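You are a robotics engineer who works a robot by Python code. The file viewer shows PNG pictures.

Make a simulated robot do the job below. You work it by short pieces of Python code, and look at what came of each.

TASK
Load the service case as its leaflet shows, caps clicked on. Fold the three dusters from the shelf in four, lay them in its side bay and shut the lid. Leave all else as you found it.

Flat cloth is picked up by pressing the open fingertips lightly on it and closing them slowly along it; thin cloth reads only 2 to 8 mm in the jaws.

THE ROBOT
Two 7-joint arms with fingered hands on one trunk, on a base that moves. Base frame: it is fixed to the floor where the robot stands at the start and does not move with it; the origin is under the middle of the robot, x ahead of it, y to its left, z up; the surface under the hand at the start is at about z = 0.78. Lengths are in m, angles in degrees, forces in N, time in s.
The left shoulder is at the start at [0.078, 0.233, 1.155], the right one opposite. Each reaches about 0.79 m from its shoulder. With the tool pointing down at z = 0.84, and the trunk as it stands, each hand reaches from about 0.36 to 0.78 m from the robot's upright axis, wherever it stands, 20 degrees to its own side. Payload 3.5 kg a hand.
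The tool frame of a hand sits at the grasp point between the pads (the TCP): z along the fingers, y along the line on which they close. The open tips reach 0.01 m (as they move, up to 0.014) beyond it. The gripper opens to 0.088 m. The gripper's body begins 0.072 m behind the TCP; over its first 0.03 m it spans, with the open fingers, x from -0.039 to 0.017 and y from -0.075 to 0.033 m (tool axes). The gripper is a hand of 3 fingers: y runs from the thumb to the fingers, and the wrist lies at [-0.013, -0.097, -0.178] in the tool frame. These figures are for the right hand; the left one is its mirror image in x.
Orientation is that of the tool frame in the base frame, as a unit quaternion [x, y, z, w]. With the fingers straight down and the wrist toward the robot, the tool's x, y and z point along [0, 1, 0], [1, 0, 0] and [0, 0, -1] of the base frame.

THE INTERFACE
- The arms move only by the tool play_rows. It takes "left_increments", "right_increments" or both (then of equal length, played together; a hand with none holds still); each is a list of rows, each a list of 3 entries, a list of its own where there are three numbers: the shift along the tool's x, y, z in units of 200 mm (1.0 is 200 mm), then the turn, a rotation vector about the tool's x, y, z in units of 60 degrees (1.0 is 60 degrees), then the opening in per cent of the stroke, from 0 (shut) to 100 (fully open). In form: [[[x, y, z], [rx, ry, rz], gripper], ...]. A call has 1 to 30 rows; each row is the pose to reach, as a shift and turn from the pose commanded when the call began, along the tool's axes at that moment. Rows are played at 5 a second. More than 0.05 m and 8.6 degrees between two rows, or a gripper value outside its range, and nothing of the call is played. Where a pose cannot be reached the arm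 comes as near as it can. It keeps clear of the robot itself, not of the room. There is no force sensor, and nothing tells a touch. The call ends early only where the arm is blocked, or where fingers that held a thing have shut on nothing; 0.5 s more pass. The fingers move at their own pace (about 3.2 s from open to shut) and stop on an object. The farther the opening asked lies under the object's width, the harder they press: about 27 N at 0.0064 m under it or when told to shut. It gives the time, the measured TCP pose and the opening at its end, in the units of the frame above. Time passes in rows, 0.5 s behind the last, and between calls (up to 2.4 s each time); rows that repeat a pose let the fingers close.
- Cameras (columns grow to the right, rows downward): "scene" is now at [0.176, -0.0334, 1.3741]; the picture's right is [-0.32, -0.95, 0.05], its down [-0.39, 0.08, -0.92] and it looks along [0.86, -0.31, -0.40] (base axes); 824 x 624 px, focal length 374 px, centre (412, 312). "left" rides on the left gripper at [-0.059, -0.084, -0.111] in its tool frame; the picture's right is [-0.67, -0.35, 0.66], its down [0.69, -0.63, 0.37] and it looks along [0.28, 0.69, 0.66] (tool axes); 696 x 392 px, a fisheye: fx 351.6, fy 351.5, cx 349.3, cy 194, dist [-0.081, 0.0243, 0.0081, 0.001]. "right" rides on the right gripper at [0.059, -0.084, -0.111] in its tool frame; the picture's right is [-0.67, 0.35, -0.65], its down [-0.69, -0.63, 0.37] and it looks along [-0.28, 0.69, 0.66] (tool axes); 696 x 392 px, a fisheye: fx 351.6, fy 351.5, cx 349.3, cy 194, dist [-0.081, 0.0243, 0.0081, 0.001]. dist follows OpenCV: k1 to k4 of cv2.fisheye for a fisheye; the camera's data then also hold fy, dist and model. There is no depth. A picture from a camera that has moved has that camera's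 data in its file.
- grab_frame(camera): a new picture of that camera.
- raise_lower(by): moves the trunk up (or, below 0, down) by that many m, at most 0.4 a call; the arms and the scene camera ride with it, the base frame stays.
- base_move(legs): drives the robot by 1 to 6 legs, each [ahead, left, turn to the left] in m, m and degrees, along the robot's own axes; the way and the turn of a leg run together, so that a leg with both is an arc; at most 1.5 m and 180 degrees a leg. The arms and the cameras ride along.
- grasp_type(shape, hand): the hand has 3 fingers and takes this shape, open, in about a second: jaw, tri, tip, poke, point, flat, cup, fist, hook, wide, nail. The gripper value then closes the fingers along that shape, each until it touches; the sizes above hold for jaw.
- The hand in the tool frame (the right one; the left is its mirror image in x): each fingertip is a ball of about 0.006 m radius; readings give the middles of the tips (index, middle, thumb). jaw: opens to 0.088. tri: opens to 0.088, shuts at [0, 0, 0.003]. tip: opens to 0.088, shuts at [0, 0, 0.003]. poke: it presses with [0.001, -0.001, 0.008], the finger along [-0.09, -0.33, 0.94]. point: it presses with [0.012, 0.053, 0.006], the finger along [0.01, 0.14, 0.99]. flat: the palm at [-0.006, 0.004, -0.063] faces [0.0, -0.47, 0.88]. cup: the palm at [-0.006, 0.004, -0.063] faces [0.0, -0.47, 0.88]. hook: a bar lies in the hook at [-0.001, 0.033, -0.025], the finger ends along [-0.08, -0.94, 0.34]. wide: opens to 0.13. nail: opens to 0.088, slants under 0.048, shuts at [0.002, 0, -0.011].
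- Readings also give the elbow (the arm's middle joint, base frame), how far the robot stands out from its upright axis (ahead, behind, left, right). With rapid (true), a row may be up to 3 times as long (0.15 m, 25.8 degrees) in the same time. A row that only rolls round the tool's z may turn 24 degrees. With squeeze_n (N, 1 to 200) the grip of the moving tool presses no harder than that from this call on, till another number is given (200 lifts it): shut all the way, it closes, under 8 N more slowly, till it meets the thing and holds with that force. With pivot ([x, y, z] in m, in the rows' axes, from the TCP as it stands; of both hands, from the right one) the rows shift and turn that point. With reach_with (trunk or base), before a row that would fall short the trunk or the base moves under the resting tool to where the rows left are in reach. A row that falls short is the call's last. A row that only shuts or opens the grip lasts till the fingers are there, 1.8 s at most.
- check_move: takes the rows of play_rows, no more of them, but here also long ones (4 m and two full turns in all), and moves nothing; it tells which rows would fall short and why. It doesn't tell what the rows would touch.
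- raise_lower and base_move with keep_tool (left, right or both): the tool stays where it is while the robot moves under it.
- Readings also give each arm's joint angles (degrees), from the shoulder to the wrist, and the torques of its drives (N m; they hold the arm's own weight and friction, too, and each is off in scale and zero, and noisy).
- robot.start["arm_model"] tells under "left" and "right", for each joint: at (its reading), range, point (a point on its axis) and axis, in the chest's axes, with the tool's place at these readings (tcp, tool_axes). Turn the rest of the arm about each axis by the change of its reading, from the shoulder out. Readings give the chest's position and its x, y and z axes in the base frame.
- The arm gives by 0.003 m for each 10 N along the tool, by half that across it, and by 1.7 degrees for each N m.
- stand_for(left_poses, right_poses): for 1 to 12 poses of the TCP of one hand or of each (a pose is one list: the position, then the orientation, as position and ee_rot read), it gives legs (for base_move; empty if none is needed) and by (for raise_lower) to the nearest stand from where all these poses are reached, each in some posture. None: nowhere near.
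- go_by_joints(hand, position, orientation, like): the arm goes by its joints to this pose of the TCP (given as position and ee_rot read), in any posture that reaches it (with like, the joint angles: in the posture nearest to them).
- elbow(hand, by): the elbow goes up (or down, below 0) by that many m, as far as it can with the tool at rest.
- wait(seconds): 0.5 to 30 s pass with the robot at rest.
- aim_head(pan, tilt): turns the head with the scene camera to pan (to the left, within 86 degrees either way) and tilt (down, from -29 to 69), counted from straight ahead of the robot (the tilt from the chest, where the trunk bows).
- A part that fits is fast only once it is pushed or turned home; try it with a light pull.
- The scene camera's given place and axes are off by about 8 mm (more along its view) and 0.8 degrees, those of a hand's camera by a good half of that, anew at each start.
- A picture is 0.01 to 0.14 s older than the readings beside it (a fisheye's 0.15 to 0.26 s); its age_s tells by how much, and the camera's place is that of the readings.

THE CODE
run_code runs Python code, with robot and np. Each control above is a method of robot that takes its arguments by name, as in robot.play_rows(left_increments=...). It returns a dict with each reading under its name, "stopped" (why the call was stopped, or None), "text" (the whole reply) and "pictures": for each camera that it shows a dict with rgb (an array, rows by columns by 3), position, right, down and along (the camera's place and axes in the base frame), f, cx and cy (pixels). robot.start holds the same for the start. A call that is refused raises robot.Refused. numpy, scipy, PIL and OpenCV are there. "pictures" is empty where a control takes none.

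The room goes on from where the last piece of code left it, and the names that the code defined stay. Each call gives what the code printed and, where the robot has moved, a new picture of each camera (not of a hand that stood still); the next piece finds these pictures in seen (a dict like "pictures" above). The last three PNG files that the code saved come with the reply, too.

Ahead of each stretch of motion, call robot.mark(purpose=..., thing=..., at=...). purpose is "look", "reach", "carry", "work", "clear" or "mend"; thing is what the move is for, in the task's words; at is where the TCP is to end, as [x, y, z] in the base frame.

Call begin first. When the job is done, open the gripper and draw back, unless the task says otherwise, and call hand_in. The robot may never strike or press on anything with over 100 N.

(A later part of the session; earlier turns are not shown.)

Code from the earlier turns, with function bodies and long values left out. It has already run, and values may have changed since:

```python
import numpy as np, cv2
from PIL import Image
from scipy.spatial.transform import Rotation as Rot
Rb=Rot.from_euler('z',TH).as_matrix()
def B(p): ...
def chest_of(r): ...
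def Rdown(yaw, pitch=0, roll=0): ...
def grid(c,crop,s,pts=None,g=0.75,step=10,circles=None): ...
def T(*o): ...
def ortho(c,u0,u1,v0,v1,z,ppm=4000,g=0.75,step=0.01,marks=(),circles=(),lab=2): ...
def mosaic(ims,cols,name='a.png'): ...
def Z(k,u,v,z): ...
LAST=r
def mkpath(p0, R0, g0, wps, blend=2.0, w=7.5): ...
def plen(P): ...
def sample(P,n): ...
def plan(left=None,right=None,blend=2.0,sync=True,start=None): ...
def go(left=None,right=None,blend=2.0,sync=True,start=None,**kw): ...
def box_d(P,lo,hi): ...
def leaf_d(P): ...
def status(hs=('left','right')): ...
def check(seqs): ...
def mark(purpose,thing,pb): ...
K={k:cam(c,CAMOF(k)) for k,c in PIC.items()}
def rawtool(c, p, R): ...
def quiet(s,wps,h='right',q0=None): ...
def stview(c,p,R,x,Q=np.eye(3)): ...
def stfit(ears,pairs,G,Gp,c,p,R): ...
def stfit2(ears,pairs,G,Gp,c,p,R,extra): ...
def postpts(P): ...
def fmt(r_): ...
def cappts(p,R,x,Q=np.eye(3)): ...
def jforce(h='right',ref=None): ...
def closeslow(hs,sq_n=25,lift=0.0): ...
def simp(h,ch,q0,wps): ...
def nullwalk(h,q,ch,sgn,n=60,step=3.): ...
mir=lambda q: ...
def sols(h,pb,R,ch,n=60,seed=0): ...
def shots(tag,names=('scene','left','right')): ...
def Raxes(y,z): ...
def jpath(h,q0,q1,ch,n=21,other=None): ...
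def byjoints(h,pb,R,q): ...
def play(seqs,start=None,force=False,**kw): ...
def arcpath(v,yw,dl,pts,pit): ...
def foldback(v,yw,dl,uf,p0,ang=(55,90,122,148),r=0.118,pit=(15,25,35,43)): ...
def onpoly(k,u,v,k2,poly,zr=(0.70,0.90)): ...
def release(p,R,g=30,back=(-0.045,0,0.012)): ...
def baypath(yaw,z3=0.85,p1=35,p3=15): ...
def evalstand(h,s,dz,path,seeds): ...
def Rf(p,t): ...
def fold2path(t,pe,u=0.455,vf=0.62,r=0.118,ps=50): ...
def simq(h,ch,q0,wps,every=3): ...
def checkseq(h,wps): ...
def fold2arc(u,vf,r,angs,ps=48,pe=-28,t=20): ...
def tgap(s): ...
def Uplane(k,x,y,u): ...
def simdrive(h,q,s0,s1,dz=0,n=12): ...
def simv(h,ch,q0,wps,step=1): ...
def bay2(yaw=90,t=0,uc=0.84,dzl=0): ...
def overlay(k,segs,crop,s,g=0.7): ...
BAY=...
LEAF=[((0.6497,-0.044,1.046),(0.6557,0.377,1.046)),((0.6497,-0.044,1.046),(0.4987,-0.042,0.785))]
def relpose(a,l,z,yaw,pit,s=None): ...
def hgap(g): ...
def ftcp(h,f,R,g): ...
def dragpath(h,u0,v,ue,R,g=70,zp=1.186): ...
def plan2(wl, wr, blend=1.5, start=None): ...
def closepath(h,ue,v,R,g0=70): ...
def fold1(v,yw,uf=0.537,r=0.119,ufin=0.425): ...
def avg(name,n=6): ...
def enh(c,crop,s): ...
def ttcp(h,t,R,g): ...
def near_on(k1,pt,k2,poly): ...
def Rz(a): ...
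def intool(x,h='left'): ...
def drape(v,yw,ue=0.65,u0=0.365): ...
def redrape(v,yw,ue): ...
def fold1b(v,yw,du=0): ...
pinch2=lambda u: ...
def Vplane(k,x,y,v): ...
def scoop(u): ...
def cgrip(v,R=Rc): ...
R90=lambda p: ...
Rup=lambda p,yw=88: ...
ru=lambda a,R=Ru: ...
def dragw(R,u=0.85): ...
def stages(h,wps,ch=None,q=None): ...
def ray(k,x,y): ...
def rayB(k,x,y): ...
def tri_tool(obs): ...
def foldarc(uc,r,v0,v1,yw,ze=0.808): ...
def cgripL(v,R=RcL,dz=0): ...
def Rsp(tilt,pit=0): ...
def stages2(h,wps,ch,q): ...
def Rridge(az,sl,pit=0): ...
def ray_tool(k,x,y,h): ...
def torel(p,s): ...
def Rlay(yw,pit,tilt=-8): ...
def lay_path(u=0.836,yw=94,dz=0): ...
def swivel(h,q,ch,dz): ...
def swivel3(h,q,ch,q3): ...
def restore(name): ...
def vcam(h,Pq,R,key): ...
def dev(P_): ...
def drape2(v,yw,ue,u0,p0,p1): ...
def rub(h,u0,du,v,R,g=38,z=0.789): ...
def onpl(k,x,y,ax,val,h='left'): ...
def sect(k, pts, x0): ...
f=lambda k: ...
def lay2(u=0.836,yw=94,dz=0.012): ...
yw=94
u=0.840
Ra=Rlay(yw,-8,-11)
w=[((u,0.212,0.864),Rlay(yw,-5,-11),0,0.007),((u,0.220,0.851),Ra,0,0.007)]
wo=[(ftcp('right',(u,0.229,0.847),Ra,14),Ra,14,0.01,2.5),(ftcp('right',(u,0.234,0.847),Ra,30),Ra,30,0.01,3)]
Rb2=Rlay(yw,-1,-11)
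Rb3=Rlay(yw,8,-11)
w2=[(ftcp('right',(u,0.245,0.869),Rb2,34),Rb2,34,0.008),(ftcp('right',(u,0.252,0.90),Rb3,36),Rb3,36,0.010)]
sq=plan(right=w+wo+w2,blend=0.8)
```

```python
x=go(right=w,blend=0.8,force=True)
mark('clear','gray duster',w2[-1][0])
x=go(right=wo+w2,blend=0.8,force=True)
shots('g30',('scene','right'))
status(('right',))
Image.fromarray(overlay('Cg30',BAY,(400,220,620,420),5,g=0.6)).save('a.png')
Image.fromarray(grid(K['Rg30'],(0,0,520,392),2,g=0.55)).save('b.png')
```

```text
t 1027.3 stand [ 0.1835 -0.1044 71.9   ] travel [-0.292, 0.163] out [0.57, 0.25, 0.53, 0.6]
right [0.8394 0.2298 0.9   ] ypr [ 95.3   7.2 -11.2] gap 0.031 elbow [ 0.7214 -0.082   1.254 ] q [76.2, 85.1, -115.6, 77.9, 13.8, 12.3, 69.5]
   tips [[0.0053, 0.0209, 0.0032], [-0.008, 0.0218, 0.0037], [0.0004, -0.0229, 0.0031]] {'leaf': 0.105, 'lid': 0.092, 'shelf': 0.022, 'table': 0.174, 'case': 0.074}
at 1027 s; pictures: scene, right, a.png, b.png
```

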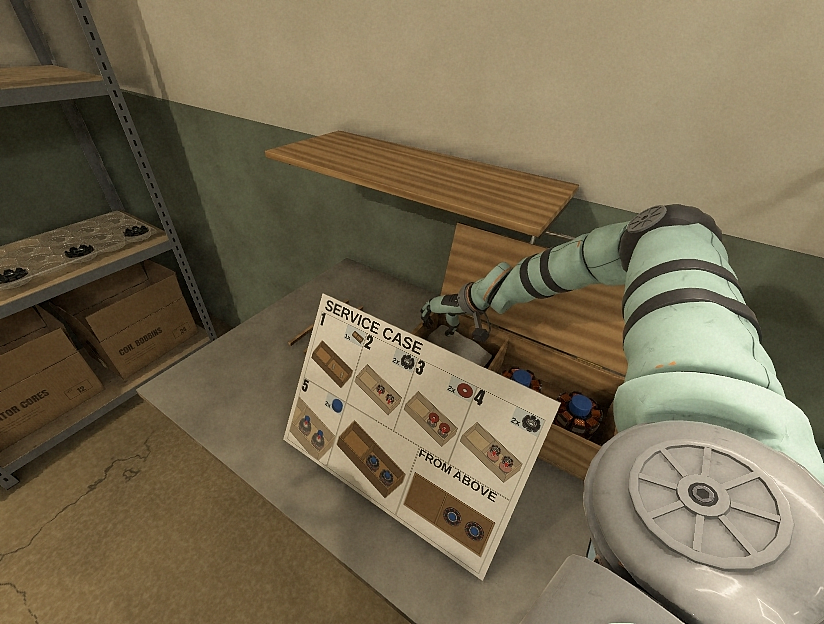

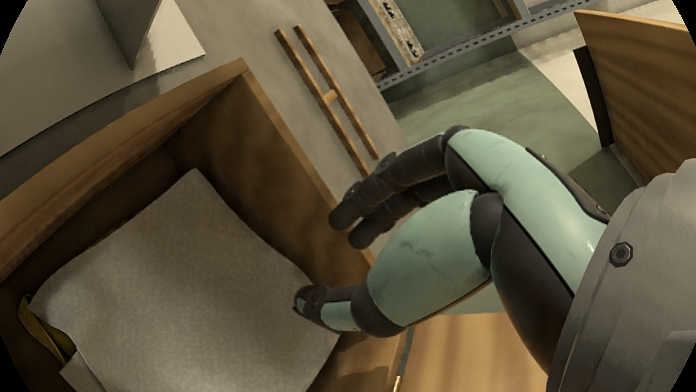

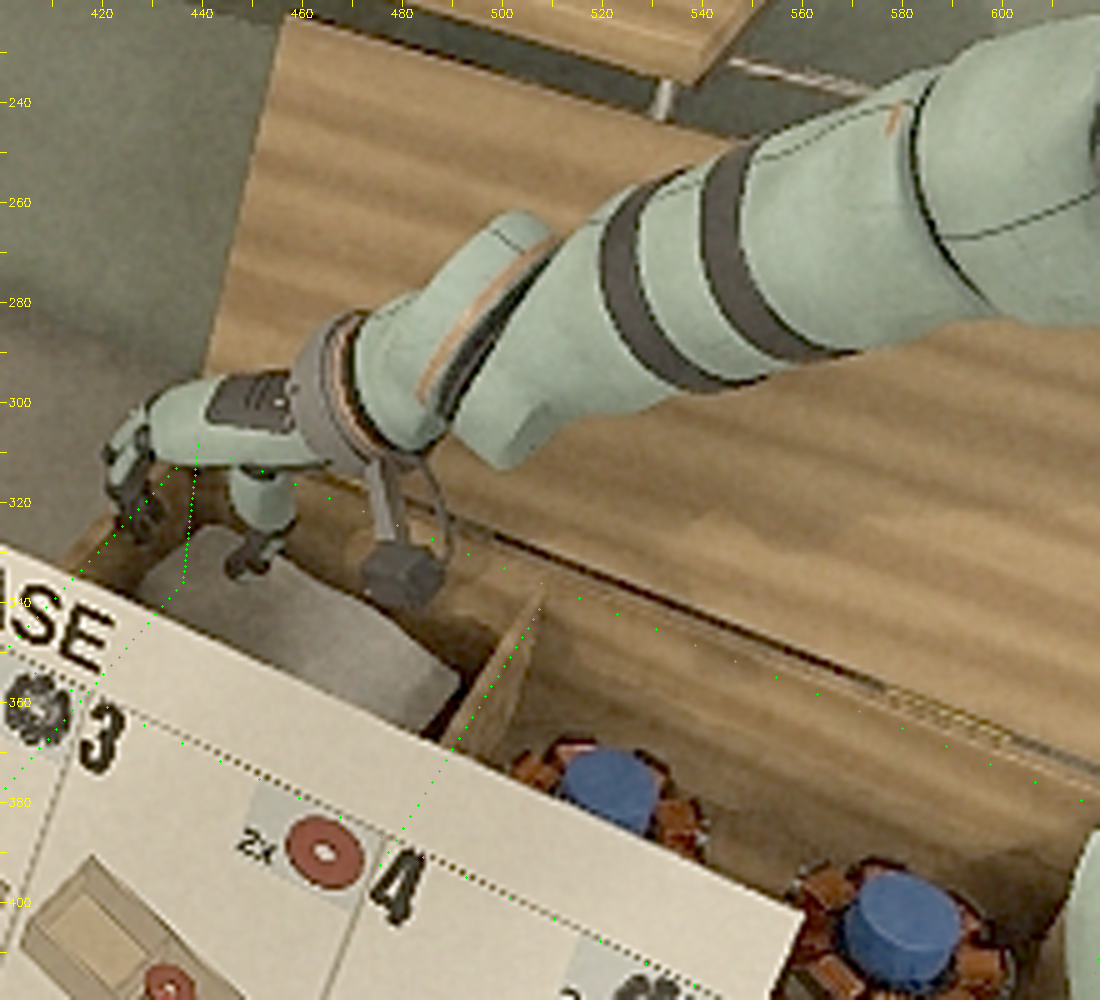

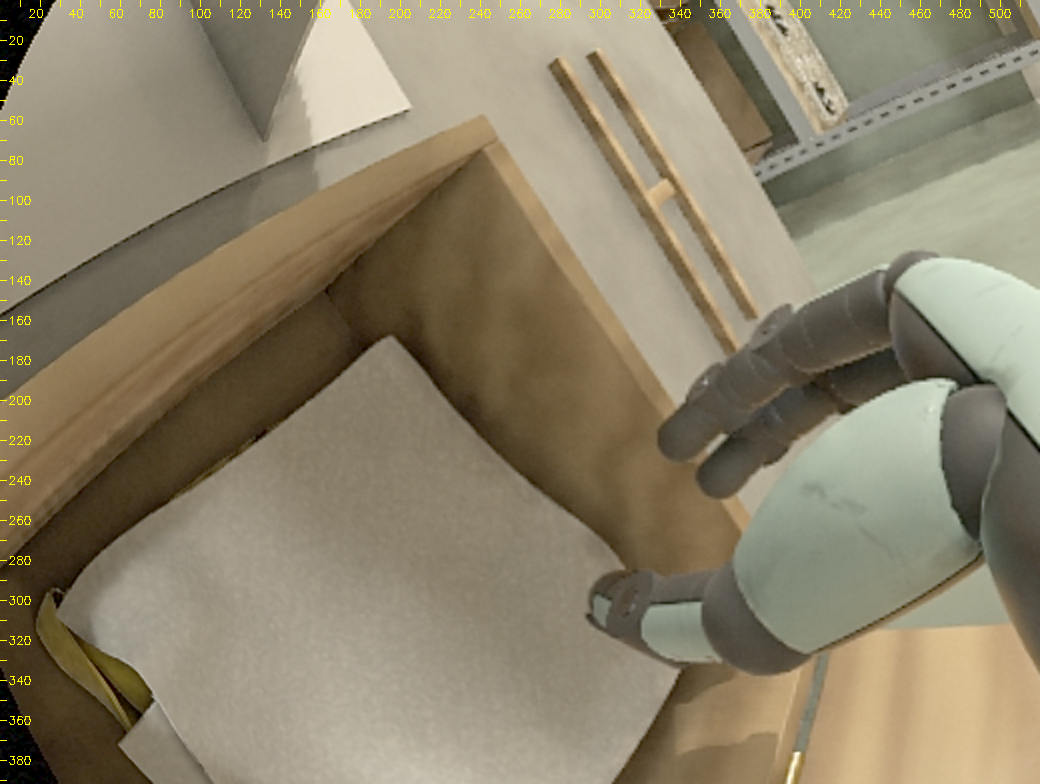

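```python
mosaic([grid(K['Cg26'],(440,205,700,400),3,g=0.7),grid(K['Cg25'],(520,60,760,200),3,g=0.7),grid(K['Rg25'],(400,20,560,160),4,g=0.7),grid(K['Rg26'],(460,0,696,240),2,g=0.7)],2)
print(BAY,LEAF)
print([k for k in K if k[0]=='C'][:200])
```

```text
[((0.752, 0.275, 0.88), (0.927, 0.275, 0.88)), ((0.927, 0.275, 0.88), (0.927, -0.147, 0.88)), ((0.927, -0.147, 0.88), (0.752, -0.147, 0.88)), ((0.752, -0.147, 0.88), (0.752, 0.275, 0.88)), ((0.752, 0.097, 0.865), (0.927, 0.097, 0.865)), ((0.752, 0.275, 0.88), (0.752, 0.275, 0.79)), ((0.927, 0.275, 0.88), (0.927, 0.275, 0.79)), ((0.752, 0.275, 0.79), (0.927, 0.275, 0.79))] [((0.6497, -0.044, 1.046), (0.6557, 0.377, 1.046)), ((0.6497, -0.044, 1.046), (0.4987, -0.042, 0.785))]
['C0', 'C1', 'C2', 'C3', 'C4', 'C5', 'C6', 'C13', 'C14', 'C18', 'C22', 'C23', 'Cy1', 'Cy2', 'Cy3', 'Cy4', 'Cy5', 'Cy6', 'Cy7', 'Cy8', 'Cy9', 'Cy10', 'Cy11', 'Cy12', 'Cy13', 'Cy14', 'Cy15', 'Cy16', 'Cy17', 'Cy19', 'Cy20', 'Cy21', 'Cy22', 'Co1', 'Co2', 'Co4', 'Co5', 'Co6', 'Co7', 'Co8', 'Co9', 'Co10', 'Co11', 'Cn1', 'Cn2', 'Cn3', 'Cn4', 'Cn5', 'Cn6', 'Cn7', 'Cn8', 'Cn9', 'Cn10', 'Cn11', 'Cn12', 'Cn13', 'Cn14', 'Cn15', 'Cn16', 'Cn17', 'Cn18', 'Cn19', 'Cn20', 'Cn21', 'Cn22', 'Cn23', 'Cn24', 'Cn25', 'Cn26', 'Cn27', 'Cn28', 'Cn29', 'Cn30', 'Cn31', 'Cn32', 'Cn33', 'Cn34', 'Cn35', 'Cn36', 'Cn37', 'Cn38', 'Cn39', 'Cp0', 'Cp1', 'Cp2', 'Cp3', 'Cp4', 'Cp5', 'Cp6', 'Cp7', 'Cp8', 'Cp9', 'Cp10', 'Cp11', 'Cp12', 'Cp13', 'Cp14', 'Cp15', 'Cp16', 'Cp17', 'Cp18', 'Cp19', 'Cp20', 'Cp21', 'Cp22', 'Cp23', 'Cp24', 'Cp25', 'Cp26', 'Cp27', 'Cp28', 'Cp29', 'Cp30', 'Cp31', 'Cp32', 'Cp33', 'Cp34', 'Cp35', 'Cp36', 'Cp37', 'Cp38', 'Cp39', 'Cp40', 'Cp41', 'Cp42', 'Cp43', 'Cg0', 'Cg1', 'Cg2', 'Cg3', 'Cg4', 'Cg5', 'Cg6', 'Cg7', 'Cg8', 'Cg9', 'Cg10', 'Cg11', 'Cg12', 'Cg13', 'Cg14', 'Cg15',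 'Cg16', 'Cg17', 'Cg18', 'Cg19', 'Cg20', 'Cg21', 'Cg22', 'Cg23', 'Cg24', 'Cg25', 'Cg26', 'Cg27', 'Cg28', 'Cg29', 'Cg30']
at 1027 s; pictures: a.png
```

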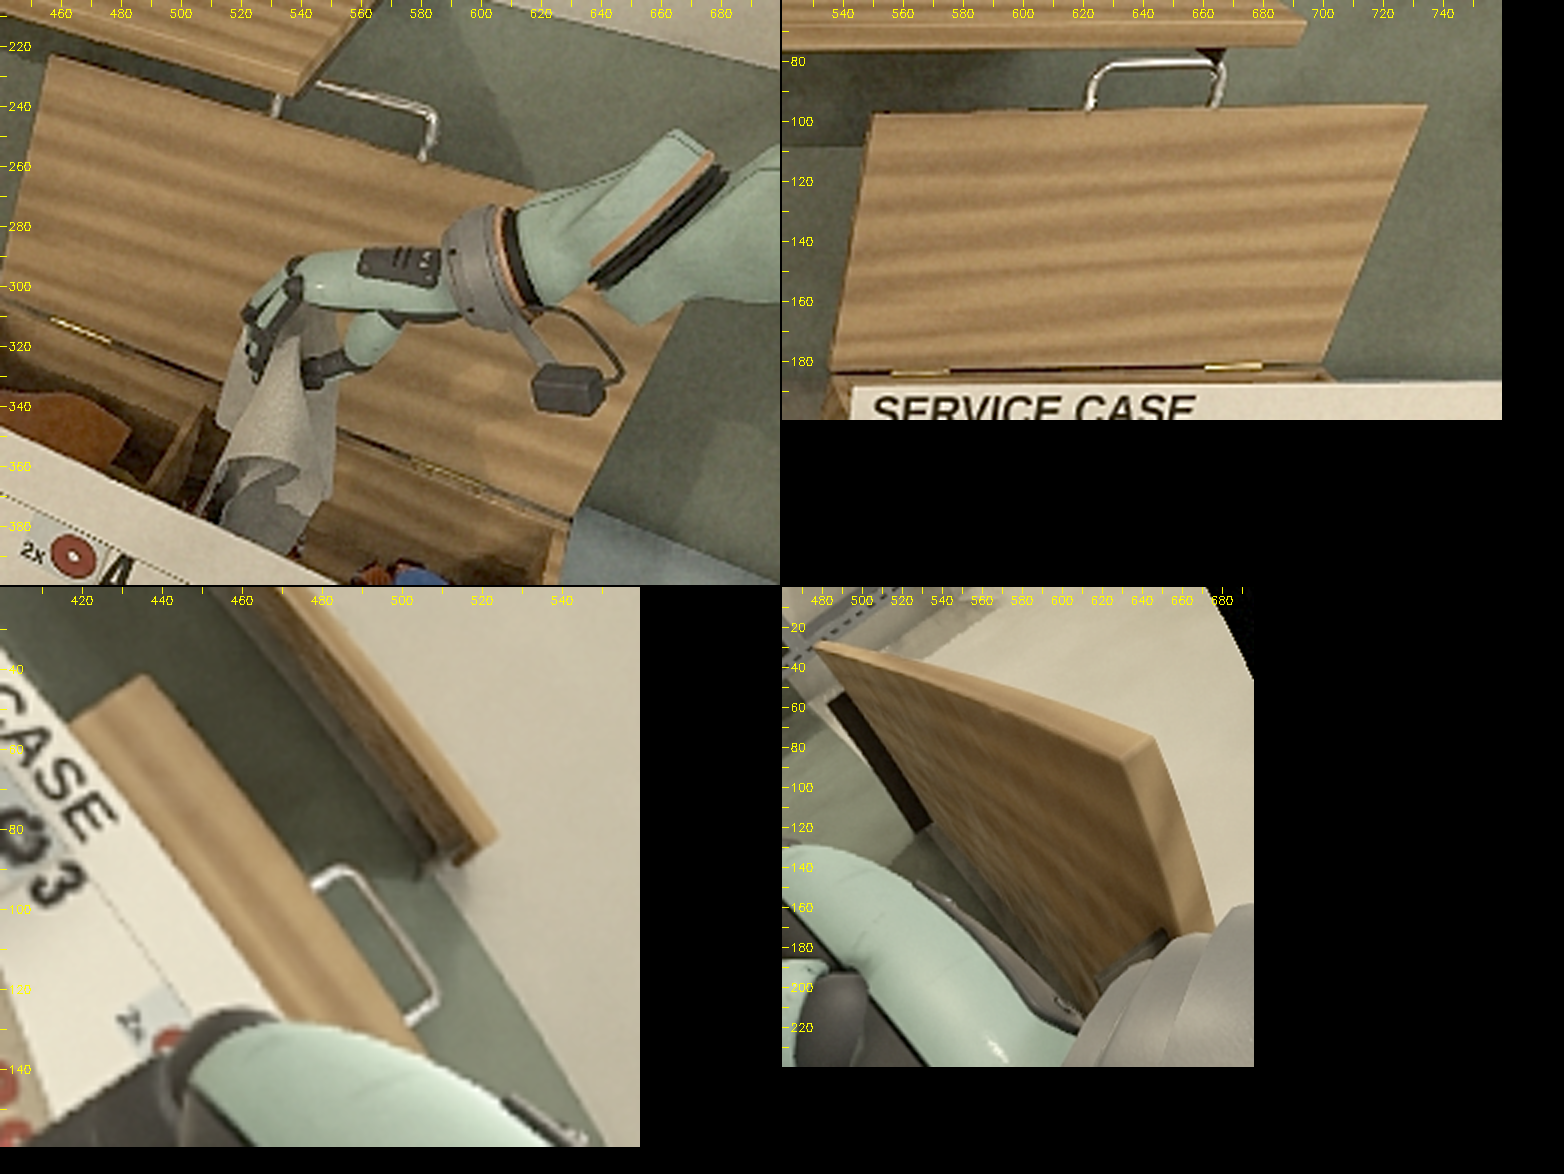

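```python
for k in K:
    if k[0]=='C' and k[1] in 'ynop' :
        c=K[k];o=B(np.array(c['position']));print(k,np.round(o,2),end=' | ')
print()
print('lid top left',T(('Cg26',456,223),('Cg25',550,97.5),('Rg25',435,42)))
print('handle right foot',T(('Cg26',580.5,258),('Cg25',663,95.5),('Rg25',501,129)))
print('handle left foot',T(('Cg26',531.5,243.5),('Cg25',622,96.5),('Rg25',478,94)))
print('handle right corner',T(('Cg26',583,243),('Cg25',665,81.5),('Rg25',508,123)))
print('hinge R',T(('Cg26',630,377),('Cg25',700,180.5)),'hinge L',T(('Cg26',440,302),('Cg25',536,183.5)))
print('brass L',T(('Cg26',466.5,314.5),('Cg25',565.5,184)),'brass R',T(('Cg26',588,363),('Cg25',670,182)))
Image.fromarray(grid(K['Cp42'],(420,190,740,480),4,g=0.7)).save('a.png')
```

```text
Cy1 [0.34 0.58 1.59] | Cy2 [0.34 0.59 1.59] | Cy3 [0.01 0.61 1.59] | Cy4 [0.01 0.61 1.59] | Cy5 [0.01 0.61 1.59] | Cy6 [0.01 0.61 1.59] | Cy7 [0.01 0.61 1.59] | Cy8 [0.01 0.62 1.59] | Cy9 [0.08 0.62 1.33] | Cy10 [0.08 0.62 1.33] | Cy11 [0.08 0.62 1.33] | Cy12 [0.08 0.62 1.33] | Cy13 [0.08 0.62 1.33] | Cy14 [0.08 0.62 1.33] | Cy15 [0.08 0.62 1.33] | Cy16 [0.08 0.62 1.33] | Cy17 [0.08 0.62 1.33] | Cy19 [0.08 0.62 1.33] | Cy20 [0.08 0.62 1.33] | Cy21 [ 0.26 -0.03  1.44] | Cy22 [ 0.27 -0.03  1.44] | Co1 [0.29 0.2  1.58] | Co2 [0.29 0.2  1.58] | Co4 [0.29 0.2  1.58] | Co5 [0.08 0.62 1.33] | Co6 [0.07 0.62 1.33] | Co7 [0.07 0.62 1.33] | Co8 [0.07 0.62 1.33] | Co9 [0.07 0.62 1.33] | Co10 [0.07 0.62 1.33] | Co11 [0.07 0.61 1.33] | Cn1 [0.07 0.61 1.33] | Cn2 [0.07 0.61 1.33] | Cn3 [0.08 0.62 1.33] | Cn4 [0.07 0.62 1.33] | Cn5 [0.07 0.62 1.33] | Cn6 [0.08 0.62 1.33] | Cn7 [0.08 0.62 1.33] | Cn8 [0.08 0.62 1.33] | Cn9 [0.08 0.62 1.33] | Cn10 [0.08 0.62 1.33] | Cn11 [0.07 0.62 1.33] | Cn12 [0.07 0.62 1.33] | Cn13 [0.07 0.62 1.33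] | Cn14 [0.07 0.62 1.33] | Cn15 [0.07 0.61 1.33] | Cn16 [0.07 0.61 1.33] | Cn17 [0.07 0.61 1.33] | Cn18 [0.07 0.62 1.33] | Cn19 [0.07 0.62 1.33] | Cn20 [ 0.27 -0.02  1.44] | Cn21 [ 0.27 -0.02  1.44] | Cn22 [ 0.27 -0.02  1.44] | Cn23 [ 0.27 -0.02  1.44] | Cn24 [ 0.27 -0.02  1.44] | Cn25 [ 0.27 -0.02  1.44] | Cn26 [ 0.27 -0.02  1.44] | Cn27 [ 0.27 -0.02  1.44] | Cn28 [ 0.27 -0.02  1.44] | Cn29 [ 0.27 -0.02  1.44] | Cn30 [ 0.27 -0.02  1.44] | Cn31 [ 0.27 -0.02  1.44] | Cn32 [ 0.27 -0.02  1.44] | Cn33 [ 0.27 -0.02  1.44] | Cn34 [ 0.27 -0.02  1.44] | Cn35 [ 0.27 -0.02  1.44] | Cn36 [ 0.27 -0.02  1.44] | Cn37 [ 0.27 -0.02  1.44] | Cn38 [ 0.27 -0.02  1.44] | Cn39 [ 0.27 -0.02  1.44] | Cp0 [ 0.27 -0.02  1.44] | Cp1 [ 0.27 -0.02  1.44] | Cp2 [ 0.27 -0.02  1.44] | Cp3 [ 0.27 -0.02  1.44] | Cp4 [ 0.27 -0.02  1.44] | Cp5 [ 0.27 -0.02  1.44] | Cp6 [0.03 0.62 1.45] | Cp7 [0.07 0.63 1.34] | Cp8 [0.07 0.63 1.34] | Cp9 [0.07 0.63 1.34] | Cp10 [0.07 0.62 1.34] | Cp11 [0.07 0.62 1.34] | Cp12 [0.07 0.62 1.34] | Cp13 [0.07 0.63 1.34] | Cp14 [0.07 0.63 1.34] | Cp15 [0.07 0.63 1.34] | Cp16 [0.07 0.63 1.34] | Cp17 [0.07 0.63 1.34] | Cp18 [0.07 0.63 1.33] | Cp19 [0.06 0.63 1.33] | Cp20 [0.06 0.63 1.33] | Cp21 [0.06 0.63 1.33] | Cp22 [0.06 0.62 1.33] | Cp23 [0.07 0.62 1.33] | Cp24 [0.06 0.63 1.33] | Cp25 [0.06 0.62 1.33] | Cp26 [0.06 0.62 1.33] | Cp27 [0.07 0.62 1.33] | Cp28 [0.07 0.62 1.33] | Cp29 [0.07 0.63 1.33] | Cp30 [0.07 0.63 1.33] | Cp31 [0.07 0.63 1.33] | Cp32 [0.07 0.63 1.33] | Cp33 [0.07 0.63 1.33] | Cp34 [0.06 0.63 1.33] | Cp35 [0.02 0.62 1.42] | Cp36 [ 0.27 -0.02  1.44] | Cp37 [ 0.27 -0.02  1.44] | Cp38 [ 0.27 -0.02  1.44] | Cp39 [ 0.27 -0.02  1.44] | Cp40 [ 0.27 -0.02  1.44] | Cp41 [ 0.27 -0.02  1.44] | Cp42 [ 0.27 -0.02  1.44] | Cp43 [ 0.27 -0.02  1.44] | 
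lid top left (array([0.9977, 0.287 , 1.0746]), array([0.0012, 0.0014, 0.0013]))
handle right foot (array([1.0021, 0.0159, 1.0754]), array([0.0006, 0.0005, 0.0008]))
handle left foot (array([0.9973, 0.1164, 1.0775]), array([0.0017, 0.0011, 0.0018]))
handle right corner (array([1.0138, 0.0194, 1.1008]), array([0.0028, 0.0009, 0.003 ]))
hinge R (array([ 0.9444, -0.1523,  0.8859]), array([0., 0.])) hinge L (array([0.9486, 0.284 , 0.8821]), array([0.001, 0.001]))
brass L (array([0.9401, 0.2077, 0.8839]), array([0.0004, 0.0004])) brass R (array([ 0.9414, -0.0722,  0.8833]), array([0.001, 0.001]))
at 1027 s; pictures: a.png
```

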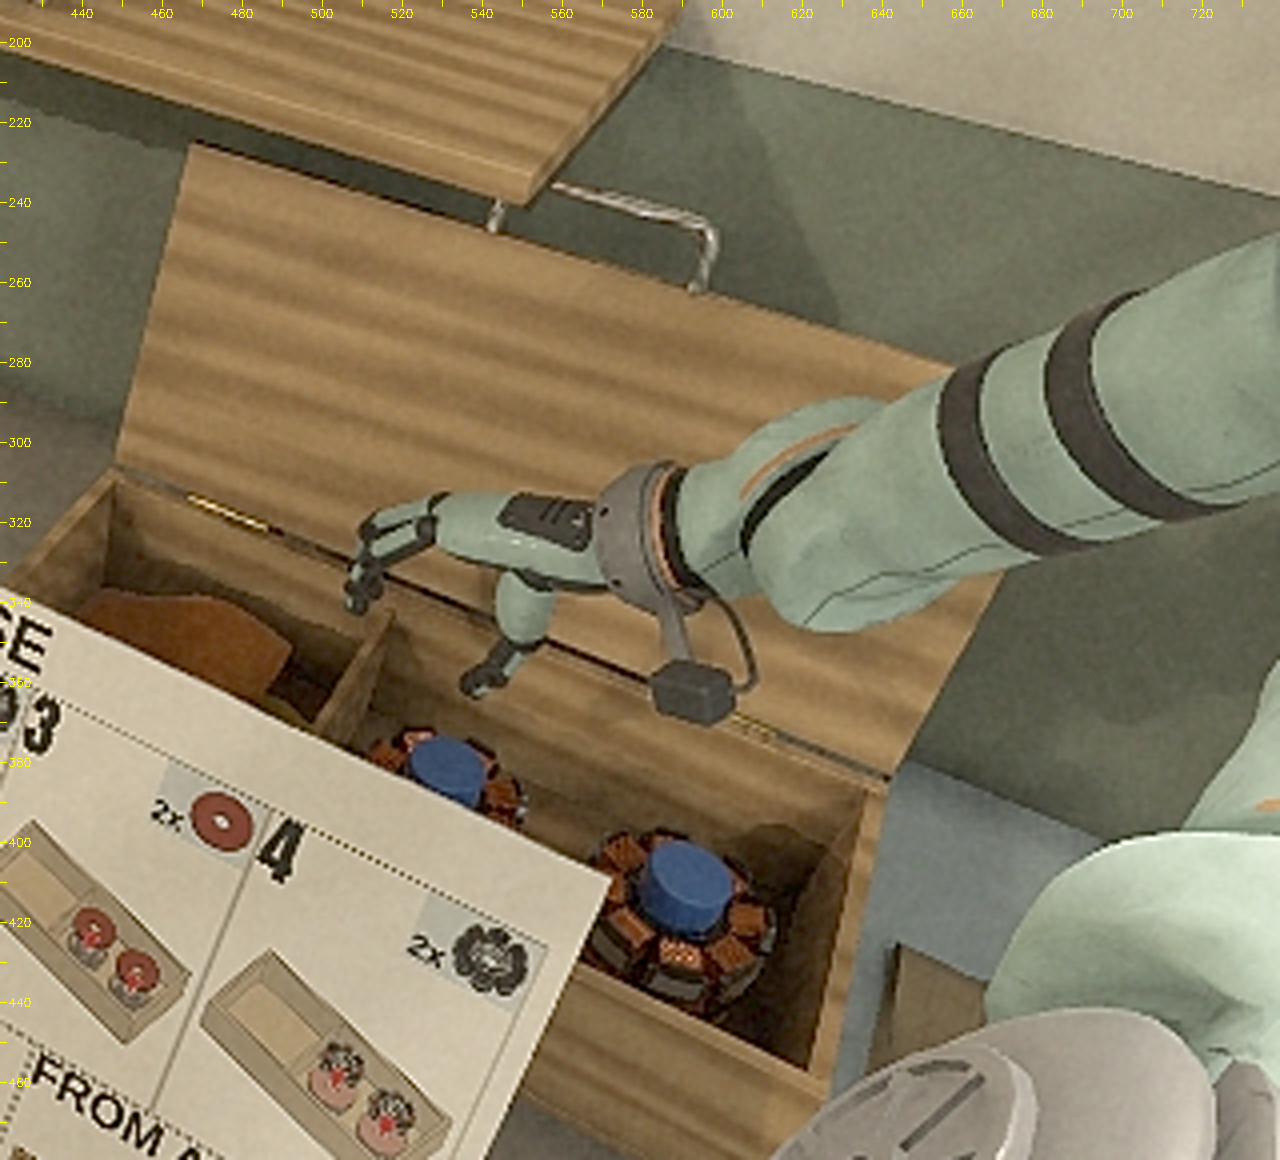

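```python
HG=np.array([0.941,0,0.8835])
def Ry_(t): return Rot.from_euler('y',t,degrees=True).as_matrix()
def lidpose(th,al,be,dl=0,r=0.217,n=0.004,v=0.016,G=(-0.001,0,-0.010)):
    M=Ry_(th+dl)@Rb.T@Rdown(90-al,90-be)
    p=HG+Ry_(th)@np.array([-r,0,n])+[0,v,0]
    return p-M@np.array(G),Rb@M
def lidarc(a0,b0,d0,a1,b1,d1,ths=(106,90,75,60,45,30,15,0),g=16):
    out=[]
    for th in ths:
        t=1-th/106
        p,R=lidpose(th,a0+(a1-a0)*t,b0+(b1-b0)*t,d0+(d1-d0)*t);out.append((p,R,g,0.014))
    return out
ch=chest_of(LAST);q0=np.array(LAST['right_joint angles'])
ex=[((0.835,0.185,0.925),Rdown(92,17),36,0.014),((0.825,0.15,0.955),Rdown(89,26),36,0.016)]
q1=stages('right',ex)
for a0,b0,d0 in ((25,0,-10),(25,15,-10),(30,-10,-15),(20,10,0)):
    arc=lidarc(a0,b0,d0,20,35,0)
    p,R=arc[0][:2];z=(Rb.T@R)[:,2]
    mid=Rot.from_matrix(np.array([ex[-1][1],R])).mean().as_matrix()
    pre=[((0.86,0.03,1.02),mid,40,0.02),(p-0.06*z,R,45,0.02)]
    print('==',a0,b0,d0,np.round(Rb.T@R,2).tolist());stages('right',pre+arc,ch,q1)
```

```text
[0.835 0.185 0.925] err 0.0001 ext 0.492 dq 4 margin J3 33 leaf 0.105 lid 0.069 shelf 0.022 table 0.175 case 0.075 q [  62   94 -102   80   22   28   57] elb [ 0.73 -0.14  1.25]
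[0.825 0.15  0.955] err 0.0001 ext 0.482 dq 9 margin J2 44 leaf 0.092 lid 0.071 shelf 0.046 table 0.191 case 0.091 q [ 49 103 -92  92  45  33  31] elb [ 0.72 -0.18  1.27]
== 25 0 -10 [[0.09, 0.99, -0.04], [0.42, 0.0, 0.91], [0.9, -0.1, -0.42]]
[0.86 0.03 1.02] err 0.0001 ext 0.450 dq 4 margin J2 27 leaf 0.090 lid 0.084 shelf 0.075 table 0.211 case 0.111 q [  40  120 -100  100   67   53   49] elb [ 0.68 -0.24  1.33]
[ 1.007 -0.029  1.113] err 0.0002 ext 0.497 dq 9 margin J2 25 leaf 0.122 lid 0.006 shelf 0.129 table 0.254 case 0.154 q [ 32 122 -91  76  59  42 126] elb [ 0.68 -0.24  1.34]
[1.004 0.025 1.088] err 0.0002 ext 0.497 dq 2 margin J2 26 leaf 0.215 lid -0.011 shelf 0.105 table 0.304 case 0.209 q [ 35 117 -87  78  65  31 121] elb [ 0.69 -0.23  1.32]
[0.945 0.025 1.097] err 0.0001 ext 0.490 dq 9 margin J2 23 leaf 0.192 lid -0.009 shelf 0.105 table 0.304 case 0.207 q [ 40 124 -94  96  86  42  81] elb [ 0.67 -0.25  1.35]
[0.888 0.025 1.091] err 0.0001 ext 0.434 dq 6 margin J2 20 leaf 0.146 lid 0.046 shelf 0.113 table 0.285 case 0.185 q [ 41 127 -99 108  89  56  54] elb [ 0.66 -0.25  1.36]
[0.835 0.025 1.07 ] err 0.0001 ext 0.389 dq 5 margin J2 20 leaf 0.092 lid 0.094 shelf 0.118 table 0.253 case 0.153 q [  42  125 -105  117   85   71   30] elb [ 0.67 -0.25  1.35]
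[0.79  0.025 1.035] err 0.0001 ext 0.357 dq 5 margin J2 22 leaf 0.029 lid 0.135 shelf 0.131 table 0.213 case 0.113 q [  42  119 -111  121   78   86    6] elb [ 0.68 -0.24  1.33]
[0.755 0.025 0.991] err 0.0001 ext 0.343 dq 5 margin J4 23 leaf 0.013 lid 0.165 shelf 0.161 table 0.166 case 0.073 q [  40  110 -116  120   70  100  -18] elb [ 0.7  -0.22  1.29]
[0.733 0.024 0.938] err 0.0002 ext 0.363 dq 5 margin J4 24 leaf 0.015 lid 0.184 shelf 0.201 table 0.115 case 0.036 q [  35   99 -116  115   64  111  -39] elb [ 0.72 -0.2   1.24]
[0.726 0.024 0.882] err 0.0001 ext 0.397 dq 3 margin J4 29 leaf 0.027 lid 0.188 shelf 0.228 table 0.062 case 0.010 q [  31   88 -114  107   62  116  -55] elb [ 0.72 -0.18  1.19]
== 25 15 -10 [[0.09, 0.95, -0.3], [0.42, 0.23, 0.88], [0.9, -0.21, -0.38]]
[0.86 0.03 1.02] err 0.0001 ext 0.450 dq 5 margin J2 29 leaf 0.092 lid 0.073 shelf 0.074 table 0.212 case 0.112 q [ 41 118 -99  94  50  54  65] elb [ 0.69 -0.24  1.33]
[ 1.02  -0.027  1.111] err 0.0001 ext 0.561 dq 8 margin J2 29 leaf 0.143 lid -0.013 shelf 0.125 table 0.257 case 0.157 q [ 35 108 -96  47  29  69 142] elb [ 0.71 -0.21  1.28]
[1.002 0.025 1.088] err 0.0001 ext 0.560 dq 3 margin J7 30 leaf 0.196 lid -0.021 shelf 0.115 table 0.303 case 0.213 q [ 39 109 -92  58  31  55 142] elb [ 0.71 -0.21  1.29]
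[0.942 0.025 1.097] err 0.0002 ext 0.537 dq 7 margin J2 26 leaf 0.200 lid -0.021 shelf 0.113 table 0.304 case 0.210 q [ 42 121 -96  84  53  48 109] elb [ 0.68 -0.24  1.34]
[0.886 0.025 1.09 ] err 0.0001 ext 0.472 dq 7 margin J2 20 leaf 0.180 lid 0.031 shelf 0.114 table 0.301 case 0.202 q [  48  127 -102  101   68   50   76] elb [ 0.66 -0.26  1.35]
[0.834 0.025 1.069] err 0.0001 ext 0.416 dq 7 margin J2 19 leaf 0.111 lid 0.083 shelf 0.116 table 0.271 case 0.171 q [  51  128 -110  113   76   58   45] elb [ 0.66 -0.27  1.35]
[0.789 0.025 1.035] err 0.0001 ext 0.372 dq 6 margin J2 19 leaf 0.043 lid 0.127 shelf 0.125 table 0.229 case 0.130 q [  53  124 -119  119   76   72   16] elb [ 0.67 -0.26  1.34]
[0.755 0.024 0.99 ] err 0.0001 ext 0.346 dq 6 margin J3 20 leaf 0.016 lid 0.161 shelf 0.154 table 0.179 case 0.084 q [  53  113 -127  120   71   91  -12] elb [ 0.7  -0.23  1.3 ]
[0.733 0.024 0.938] err 0.0001 ext 0.361 dq 6 margin J3 18 leaf 0.017 lid 0.183 shelf 0.195 table 0.122 case 0.041 q [  47   99 -129  116   65  110  -38] elb [ 0.72 -0.19  1.25]
[0.726 0.024 0.882] err 0.0001 ext 0.398 dq 4 margin J3 18 leaf 0.027 lid 0.188 shelf 0.211 table 0.062 case 0.010 q [  38   86 -125  106   61  122  -58] elb [ 0.72 -0.16  1.19]
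== 30 -10 -15 [[0.02, 0.99, 0.17], [0.5, -0.15, 0.85], [0.87, 0.07, -0.5]]
[0.86 0.03 1.02] err 0.0002 ext 0.449 dq 6 margin J2 26 leaf 0.085 lid 0.087 shelf 0.075 table 0.211 case 0.111 q [  40  121 -100  106   79   54   32] elb [ 0.68 -0.24  1.34]
[ 0.996 -0.026  1.117] err 0.0002 ext 0.449 dq 6 margin J2 19 leaf 0.102 lid 0.028 shelf 0.125 table 0.254 case 0.154 q [ 39 128 -93  92  99  28  84] elb [ 0.66 -0.25  1.36]
[1.006 0.025 1.087] err 0.0001 ext 0.461 dq 3 margin J2 20 leaf 0.206 lid 0.003 shelf 0.082 table 0.306 case 0.208 q [ 40 119 -88  88 114  24  68] elb [ 0.69 -0.23  1.33]
[0.946 0.025 1.097] err 0.0001 ext 0.458 dq 4 margin J2 22 leaf 0.158 lid 0.006 shelf 0.082 table 0.301 case 0.201 q [ 38 125 -91 103 112  45  50] elb [ 0.67 -0.25  1.35]
[0.89  0.025 1.091] err 0.0001 ext 0.407 dq 4 margin J2 21 leaf 0.117 lid 0.060 shelf 0.095 table 0.276 case 0.176 q [ 37 126 -95 114 103  63  34] elb [ 0.67 -0.25  1.36]
[0.837 0.025 1.07 ] err 0.0001 ext 0.368 dq 4 margin J2 21 leaf 0.074 lid 0.105 shelf 0.115 table 0.243 case 0.143 q [  37  124 -101  120   92   80   16] elb [ 0.67 -0.25  1.35]
[0.791 0.025 1.036] err 0.0001 ext 0.342 dq 4 margin J4 22 leaf 0.015 lid 0.143 shelf 0.132 table 0.203 case 0.105 q [  36  117 -106  122   80   95   -4] elb [ 0.69 -0.24  1.32]
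[0.756 0.025 0.991] err 0.0002 ext 0.341 dq 4 margin J4 22 leaf 0.006 lid 0.170 shelf 0.165 table 0.158 case 0.068 q [  33  108 -109  121   70  106  -24] elb [ 0.71 -0.22  1.28]
[0.734 0.025 0.938] err 0.0001 ext 0.363 dq 4 margin J4 24 leaf 0.012 lid 0.187 shelf 0.205 table 0.110 case 0.035 q [  30   98 -110  115   64  112  -41] elb [ 0.72 -0.2   1.23]
[0.726 0.024 0.882] err 0.0002 ext 0.397 dq 3 margin J4 29 leaf 0.026 lid 0.188 shelf 0.236 table 0.062 case 0.010 q [  26   89 -109  107   62  114  -54] elb [ 0.72 -0.19  1.19]
== 20 10 0 [[0.26, 0.93, -0.26], [0.34, 0.16, 0.93], [0.9, -0.33, -0.28]]
[0.86 0.03 1.02] err 0.0001 ext 0.450 dq 5 margin J2 29 leaf 0.092 lid 0.071 shelf 0.074 table 0.212 case 0.112 q [  41  118 -100   93   52   56   68] elb [ 0.69 -0.23  1.32]
[ 1.018 -0.03   1.106] err 0.0002 ext 0.553 dq 9 margin J7 24 leaf 0.146 lid -0.020 shelf 0.129 table 0.253 case 0.153 q [ 34 109 -97  52  34  67 148] elb [ 0.71 -0.21  1.29]
[1.002 0.026 1.089] err 0.0001 ext 0.552 dq 3 margin J7 22 leaf 0.199 lid -0.026 shelf 0.119 table 0.298 case 0.207 q [ 39 110 -93  61  35  53 150] elb [ 0.71 -0.21  1.29]
[0.943 0.025 1.098] err 0.0002 ext 0.531 dq 8 margin J7 24 leaf 0.201 lid -0.025 shelf 0.117 table 0.299 case 0.204 q [ 42 121 -97  85  57  49 113] elb [ 0.68 -0.24  1.34]
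[0.886 0.025 1.091] err 0.0001 ext 0.469 dq 7 margin J2 21 leaf 0.176 lid 0.031 shelf 0.117 table 0.293 case 0.193 q [  47  126 -103  101   70   53   80] elb [ 0.67 -0.26  1.35]
[0.834 0.025 1.07 ] err 0.0001 ext 0.416 dq 7 margin J2 20 leaf 0.116 lid 0.082 shelf 0.119 table 0.263 case 0.164 q [  50  126 -110  112   75   63   49] elb [ 0.66 -0.26  1.35]
[0.789 0.025 1.035] err 0.0001 ext 0.375 dq 6 margin J2 21 leaf 0.047 lid 0.125 shelf 0.129 table 0.223 case 0.124 q [  51  122 -118  118   74   76   19] elb [ 0.68 -0.26  1.33]
[0.755 0.025 0.99 ] err 0.0001 ext 0.351 dq 6 margin J3 22 leaf 0.018 lid 0.158 shelf 0.156 table 0.175 case 0.079 q [  50  112 -125  119   70   93   -9] elb [ 0.7  -0.23  1.3 ]
[0.733 0.024 0.938] err 0.0001 ext 0.363 dq 6 margin J3 20 leaf 0.019 lid 0.180 shelf 0.197 table 0.121 case 0.039 q [  45   99 -127  115   65  110  -36] elb [ 0.72 -0.19  1.25]
[0.726 0.024 0.882] err 0.0002 ext 0.398 dq 5 margin J3 20 leaf 0.028 lid 0.187 shelf 0.215 table 0.062 case 0.010 q [  37   87 -123  106   61  121  -57] elb [ 0.72 -0.17  1.19]
at 1027 s; pictures: none, as the robot has not moved
```

```python
print('stand rear',Z('Rg30',204,54,0.782),Z('Rg30',0,157,0.782),'tri foot',Z('Rg30',132,70,0.783),Z('Rg26',67,243,0.783),Z('Rg26',203,136,0.783))
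def handS(g):
    hg=hgap(g);S=[];lab=[]
    def seg(a,b,r0,r1,l,n=5):
        for t in np.linspace(0,1,n): S.append(np.r_[np.array(a)*(1-t)+np.array(b)*t,r0+(r1-r0)*t]);lab.append(l)
    for x,xk in ((0.005,0.009),(-0.009,-0.014)):
        seg((x,hg,0.003),((x+xk)/2,hg*0.7+0.016,-0.018),0.0065,0.008,'finger');seg(((x+xk)/2,hg*0.7+0.016,-0.018),(xk,0.028,-0.06),0.008,0.009,'finger2')
    seg((0,-hg,0.003),(0,-hg*0.85-0.008,-0.018),0.0065,0.008,'thumb');seg((0,-hg*0.85-0.008,-0.018),(0,-hg*0.5-0.023,-0.05),0.008,0.012,'thumb2')
    seg((0,-hg*0.5-0.023,-0.05),(-0.004,-0.035,-0.085),0.014,0.018,'thenar')
    seg((-0.003,0.018,-0.068),(-0.011,-0.045,-0.105),0.021,0.03,'palm');seg((-0.011,-0.05,-0.11),(-0.013,-0.097,-0.178),0.032,0.055,'wrist')
    seg((0.059,-0.084,-0.111),(0.064,-0.10,-0.125),0.022,0.022,'cam',2);seg((0.02,-0.06,-0.11),(0.059,-0.09,-0.12),0.012,0.012,'cam',3)
    return np.array(S),np.array(lab)
def lidbox(P,th):
    Q=(P-HG)@Ry_(th)
    return box_d(Q,np.array([-0.2,-0.157,-0.003]),np.array([0,0.287,0.008]))
def hclear(p,R,g,th):
    S,lab=handS(g);P=p+S[:,:3]@(Rb.T@R).T;r=S[:,3];o={}
    for nm,d in (('lid',lidbox(P,th)),('leaf',np.minimum(leaf_d(P),box_d(P,np.array([0.5,0.02,0.78]),np.array([0.672,0.36,0.90])))),('case',box_d(P,np.array([.741,-.157,.78]),np.array([.94,.287,.88]))),('shelf',box_d(P,np.array([.847,.079,1.15]),np.array([1.11,.72,1.181]))),('table',P[:,2]-0.78)):
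        d=d-r
        if nm=='lid':
            m=np.isin(lab,['finger']);o['lidF']='%.3f'%d[m].min();d=np.where(m,9,d)
        o[nm]='%.3f %s'%(d.min(),lab[d.argmin()])
    return o
def wire_gap(p,R,g,th):
    # distance of thumb / fingers to the handle wire
    Wp=np.array([[-r,0.016,0.003] for r in np.linspace(0.2,0.224,9)]+[[-0.229,v,0.003] for v in np.linspace(0.022,0.06,12)])@Ry_(th).T+HG
    S,lab=handS(g);P=p+S[:,:3]@(Rb.T@R).T;D=np.linalg.norm(P[:,None]-Wp[None],axis=2).min(1)-S[:,3]-0.0033
    return round(D[np.char.startswith(lab,'thumb')].min(),4),round(D[np.char.startswith(lab,'finger')].min(),4)
ARC=[(106,27,0,-10),(90,27,8,-7),(75,27,18,-4),(60,25,30,0),(45,18,42,0),(30,13,48,0),(15,12,50,0),(0,12,50,0)]
wps=[]
for th,a,b,d in ARC:
    p,R=lidpose(th,a,b,d,r=0.219,n=0.003,G=(0,-0.003,-0.010));wps.append((p,R,24,0.014));print(th,hclear(p,R,24,th),wire_gap(p,R,24,th))
p,R=wps[0][:2];z=(Rb.T@R)[:,2]
mid=Rot.from_matrix(np.array([ex[-1][1],R])).mean().as_matrix()
q=stages('right',[((0.86,0.03,1.02),mid,40,0.02),(p-0.06*z,R,45,0.02)]+wps,ch,q1)
```

```text
stand rear [0.6937 0.3749 0.782 ] [0.6922 0.1696 0.782 ] tri foot [0.6829 0.291  0.783 ] [0.6782 0.0389 0.783 ] [0.6813 0.2947 0.783 ]
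106 {'lidF': '0.012', 'lid': '0.006 thumb', 'leaf': '0.254 wrist', 'case': '0.207 finger', 'shelf': '0.071 finger', 'table': '0.291 finger'} (np.float64(0.0055), np.float64(0.0113))
90 {'lidF': '0.009', 'lid': '0.008 thumb', 'leaf': '0.213 wrist', 'case': '0.204 finger', 'shelf': '0.061 finger', 'table': '0.303 finger'} (np.float64(0.0059), np.float64(0.0108))
75 {'lidF': '0.005', 'lid': '0.011 thumb', 'leaf': '0.182 wrist', 'case': '0.199 finger', 'shelf': '0.062 finger', 'table': '0.299 finger'} (np.float64(0.006), np.float64(0.0099))
60 {'lidF': '-0.001', 'lid': '0.015 thumb', 'leaf': '0.141 cam', 'case': '0.177 thumb', 'shelf': '0.070 finger', 'table': '0.277 thumb'} (np.float64(0.0058), np.float64(0.008))
45 {'lidF': '-0.003', 'lid': '0.015 finger2', 'leaf': '0.089 cam', 'case': '0.141 thumb', 'shelf': '0.092 finger2', 'table': '0.241 thumb'} (np.float64(0.0057), np.float64(0.0038))
30 {'lidF': '-0.001', 'lid': '0.014 finger2', 'leaf': '0.043 cam', 'case': '0.093 thumb', 'shelf': '0.130 palm', 'table': '0.193 thumb'} (np.float64(0.0058), np.float64(0.0011))
15 {'lidF': '-0.001', 'lid': '0.013 finger2', 'leaf': '0.040 cam', 'case': '0.041 thumb', 'shelf': '0.180 palm', 'table': '0.139 thumb'} (np.float64(0.0058), np.float64(0.0005))
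0 {'lidF': '-0.001', 'lid': '0.013 finger2', 'leaf': '0.041 finger', 'case': '0.004 finger', 'shelf': '0.235 palm', 'table': '0.081 thumb'} (np.float64(0.0058), np.float64(0.0005))
[0.86 0.03 1.02] err 0.0001 ext 0.449 dq 4 margin J2 27 leaf 0.090 lid 0.085 shelf 0.074 table 0.212 case 0.112 q [  40  120 -100  101   67   51   49] elb [ 0.68 -0.24  1.33]
[ 1.01  -0.029  1.115] err 0.0001 ext 0.500 dq 10 margin J2 24 leaf 0.121 lid 0.009 shelf 0.127 table 0.256 case 0.156 q [ 30 122 -89  75  55  40 129] elb [ 0.68 -0.23  1.35]
[1.007 0.025 1.088] err 0.0001 ext 0.499 dq 2 margin J2 25 leaf 0.215 lid -0.011 shelf 0.103 table 0.308 case 0.213 q [ 34 117 -85  77  61  30 125] elb [ 0.69 -0.22  1.32]
[0.946 0.025 1.098] err 0.0002 ext 0.493 dq 7 margin J2 23 leaf 0.206 lid -0.009 shelf 0.103 table 0.308 case 0.212 q [ 38 124 -91  93  77  38  93] elb [ 0.67 -0.24  1.35]
[0.889 0.025 1.091] err 0.0002 ext 0.443 dq 4 margin J2 19 leaf 0.175 lid 0.043 shelf 0.111 table 0.309 case 0.209 q [ 40 128 -95 104  75  45  75] elb [ 0.66 -0.26  1.36]
[0.834 0.025 1.07 ] err 0.0001 ext 0.407 dq 2 margin J2 18 leaf 0.138 lid 0.086 shelf 0.113 table 0.292 case 0.192 q [ 40 129 -98 109  67  52  65] elb [ 0.66 -0.26  1.37]
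[0.787 0.025 1.035] err 0.0002 ext 0.386 dq 4 margin J2 18 leaf 0.086 lid 0.120 shelf 0.118 table 0.261 case 0.161 q [  41  125 -103  111   58   61   47] elb [ 0.67 -0.25  1.35]
[0.752 0.025 0.99 ] err 0.0001 ext 0.380 dq 5 margin J2 22 leaf 0.040 lid 0.140 shelf 0.135 table 0.222 case 0.122 q [  42  120 -109  114   58   65   22] elb [ 0.68 -0.24  1.33]
[0.731 0.025 0.937] err 0.0001 ext 0.369 dq 7 margin J2 28 leaf 0.034 lid 0.153 shelf 0.168 table 0.174 case 0.074 q [  41  111 -114  116   66   72   -8] elb [ 0.7  -0.22  1.3 ]
[0.724 0.025 0.881] err 0.0001 ext 0.379 dq 6 margin J4 29 leaf 0.038 lid 0.171 shelf 0.213 table 0.107 case 0.022 q [  37   99 -116  111   70   86  -37] elb [ 0.72 -0.19  1.24]
at 1027 s; pictures: none, as the robot has not moved
```

```python
def pathclear(p0,R0,g0,wps,th,blend=2.0):
    Pp=mkpath(p0,R0,g0,wps,blend);best={}
    for p,R,g in sample(Pp,plen(Pp)*2):
        o=hclear(p,R,g,th);o['wire']='%.3f'%min(wire_gap(p,R,g,th))
        for k,v in o.items():
            if k not in best or float(v.split()[0])<float(best[k].split()[0]): best[k]=v+' '+str(np.round(p,2))
    return best
pG,RG=wps[0][:2];zG=(Rb.T@RG)[:,2]
sl=lambda t:(Rot.from_matrix(ex[-1][1])*Rot.from_rotvec(Rot.from_matrix(ex[-1][1].T@RG).as_rotvec()*t)).as_matrix()
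ap=[((0.85,0.06,1.005),sl(0.3),40,0.022),((0.92,-0.02,1.10),sl(0.75),44,0.022),(pG-0.065*zG+[0,0,0.003],RG,46,0.018)]
print(pathclear(*ex[-1][:3],ap,106.5));stages('right',ap,ch,q1)
print(pathclear(*ap[-1][:3],[(pG,RG,40,0.01)],106.5))
```

```text
{'lidF': '0.020 [ 0.96 -0.03  1.11]', 'lid': '0.026 finger2 [ 0.95 -0.02  1.11]', 'leaf': '0.087 cam [0.83 0.14 0.96]', 'case': '0.057 thumb [0.83 0.15 0.96]', 'shelf': '0.068 wrist [0.83 0.15 0.96]', 'table': '0.157 thumb [0.83 0.15 0.96]', 'wire': '0.031 [ 0.97 -0.03  1.11]'}
[0.85  0.06  1.005] err 0.0001 ext 0.449 dq 3 margin J2 30 leaf 0.091 lid 0.086 shelf 0.075 table 0.212 case 0.112 q [ 43 117 -97  98  58  48  40] elb [ 0.69 -0.23  1.32]
[ 0.92 -0.02  1.1 ] err 0.0001 ext 0.439 dq 7 margin J2 17 leaf 0.105 lid 0.060 shelf 0.105 table 0.250 case 0.150 q [ 36 130 -96  95  63  48  87] elb [ 0.65 -0.25  1.37]
[ 1.01  -0.033  1.121] err 0.0002 ext 0.500 dq 8 margin J2 18 leaf 0.225 lid 0.017 shelf 0.151 table 0.325 case 0.225 q [ 27 123 -87  75  55  42 129] elb [ 0.68 -0.23  1.35]
{'lidF': '0.018 [1.01 0.02 1.09]', 'lid': '0.011 thumb [1.01 0.02 1.09]', 'leaf': '0.254 wrist [1.01 0.02 1.09]', 'case': '0.207 thumb [1.01 0.02 1.09]', 'shelf': '0.072 finger [1.01 0.02 1.09]', 'table': '0.290 finger [1.01 0.02 1.09]', 'wire': '0.013 [1.01 0.01 1.1 ]'}
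at 1027 s; pictures: none, as the robot has not moved
```

```python
mark('clear','gray duster',ex[-1][0])
x=go(right=ex)
shots('g31',('scene','right'))
status(('right',))
mosaic([ortho(K['Rg30'],0.74,0.94,0.08,0.29,0.832,ppm=2500,g=0.55),ortho(K['Rg31'],0.74,0.94,0.08,0.29,0.832,ppm=2500,g=0.55)],2,'a.png')
Image.fromarray(grid(K['Rg31'],(60,160,400,392),4,g=0.55)).save('b.png')
Image.fromarray(overlay('Cg31',BAY,(400,280,560,400),7,g=0.55)).save('c.png')
```

```text
t 1029.3 stand [ 0.1835 -0.1044 71.9   ] travel [-0.292, 0.163] out [0.55, 0.25, 0.53, 0.66]
right [0.826  0.1499 0.9551] ypr [88.7 25.9  0.2] gap 0.031 elbow [ 0.7167 -0.1848  1.276 ] q [48.8, 104.0, -91.7, 92.1, 45.5, 32.9, 31.3]
   tips [[0.0053, 0.0209, 0.0032], [-0.008, 0.0218, 0.0037], [0.0004, -0.0229, 0.0031]] {'leaf': 0.091, 'lid': 0.088, 'shelf': 0.072, 'table': 0.212, 'case': 0.112}
at 1029 s; pictures: scene, right, a.png, b.png, c.png
```

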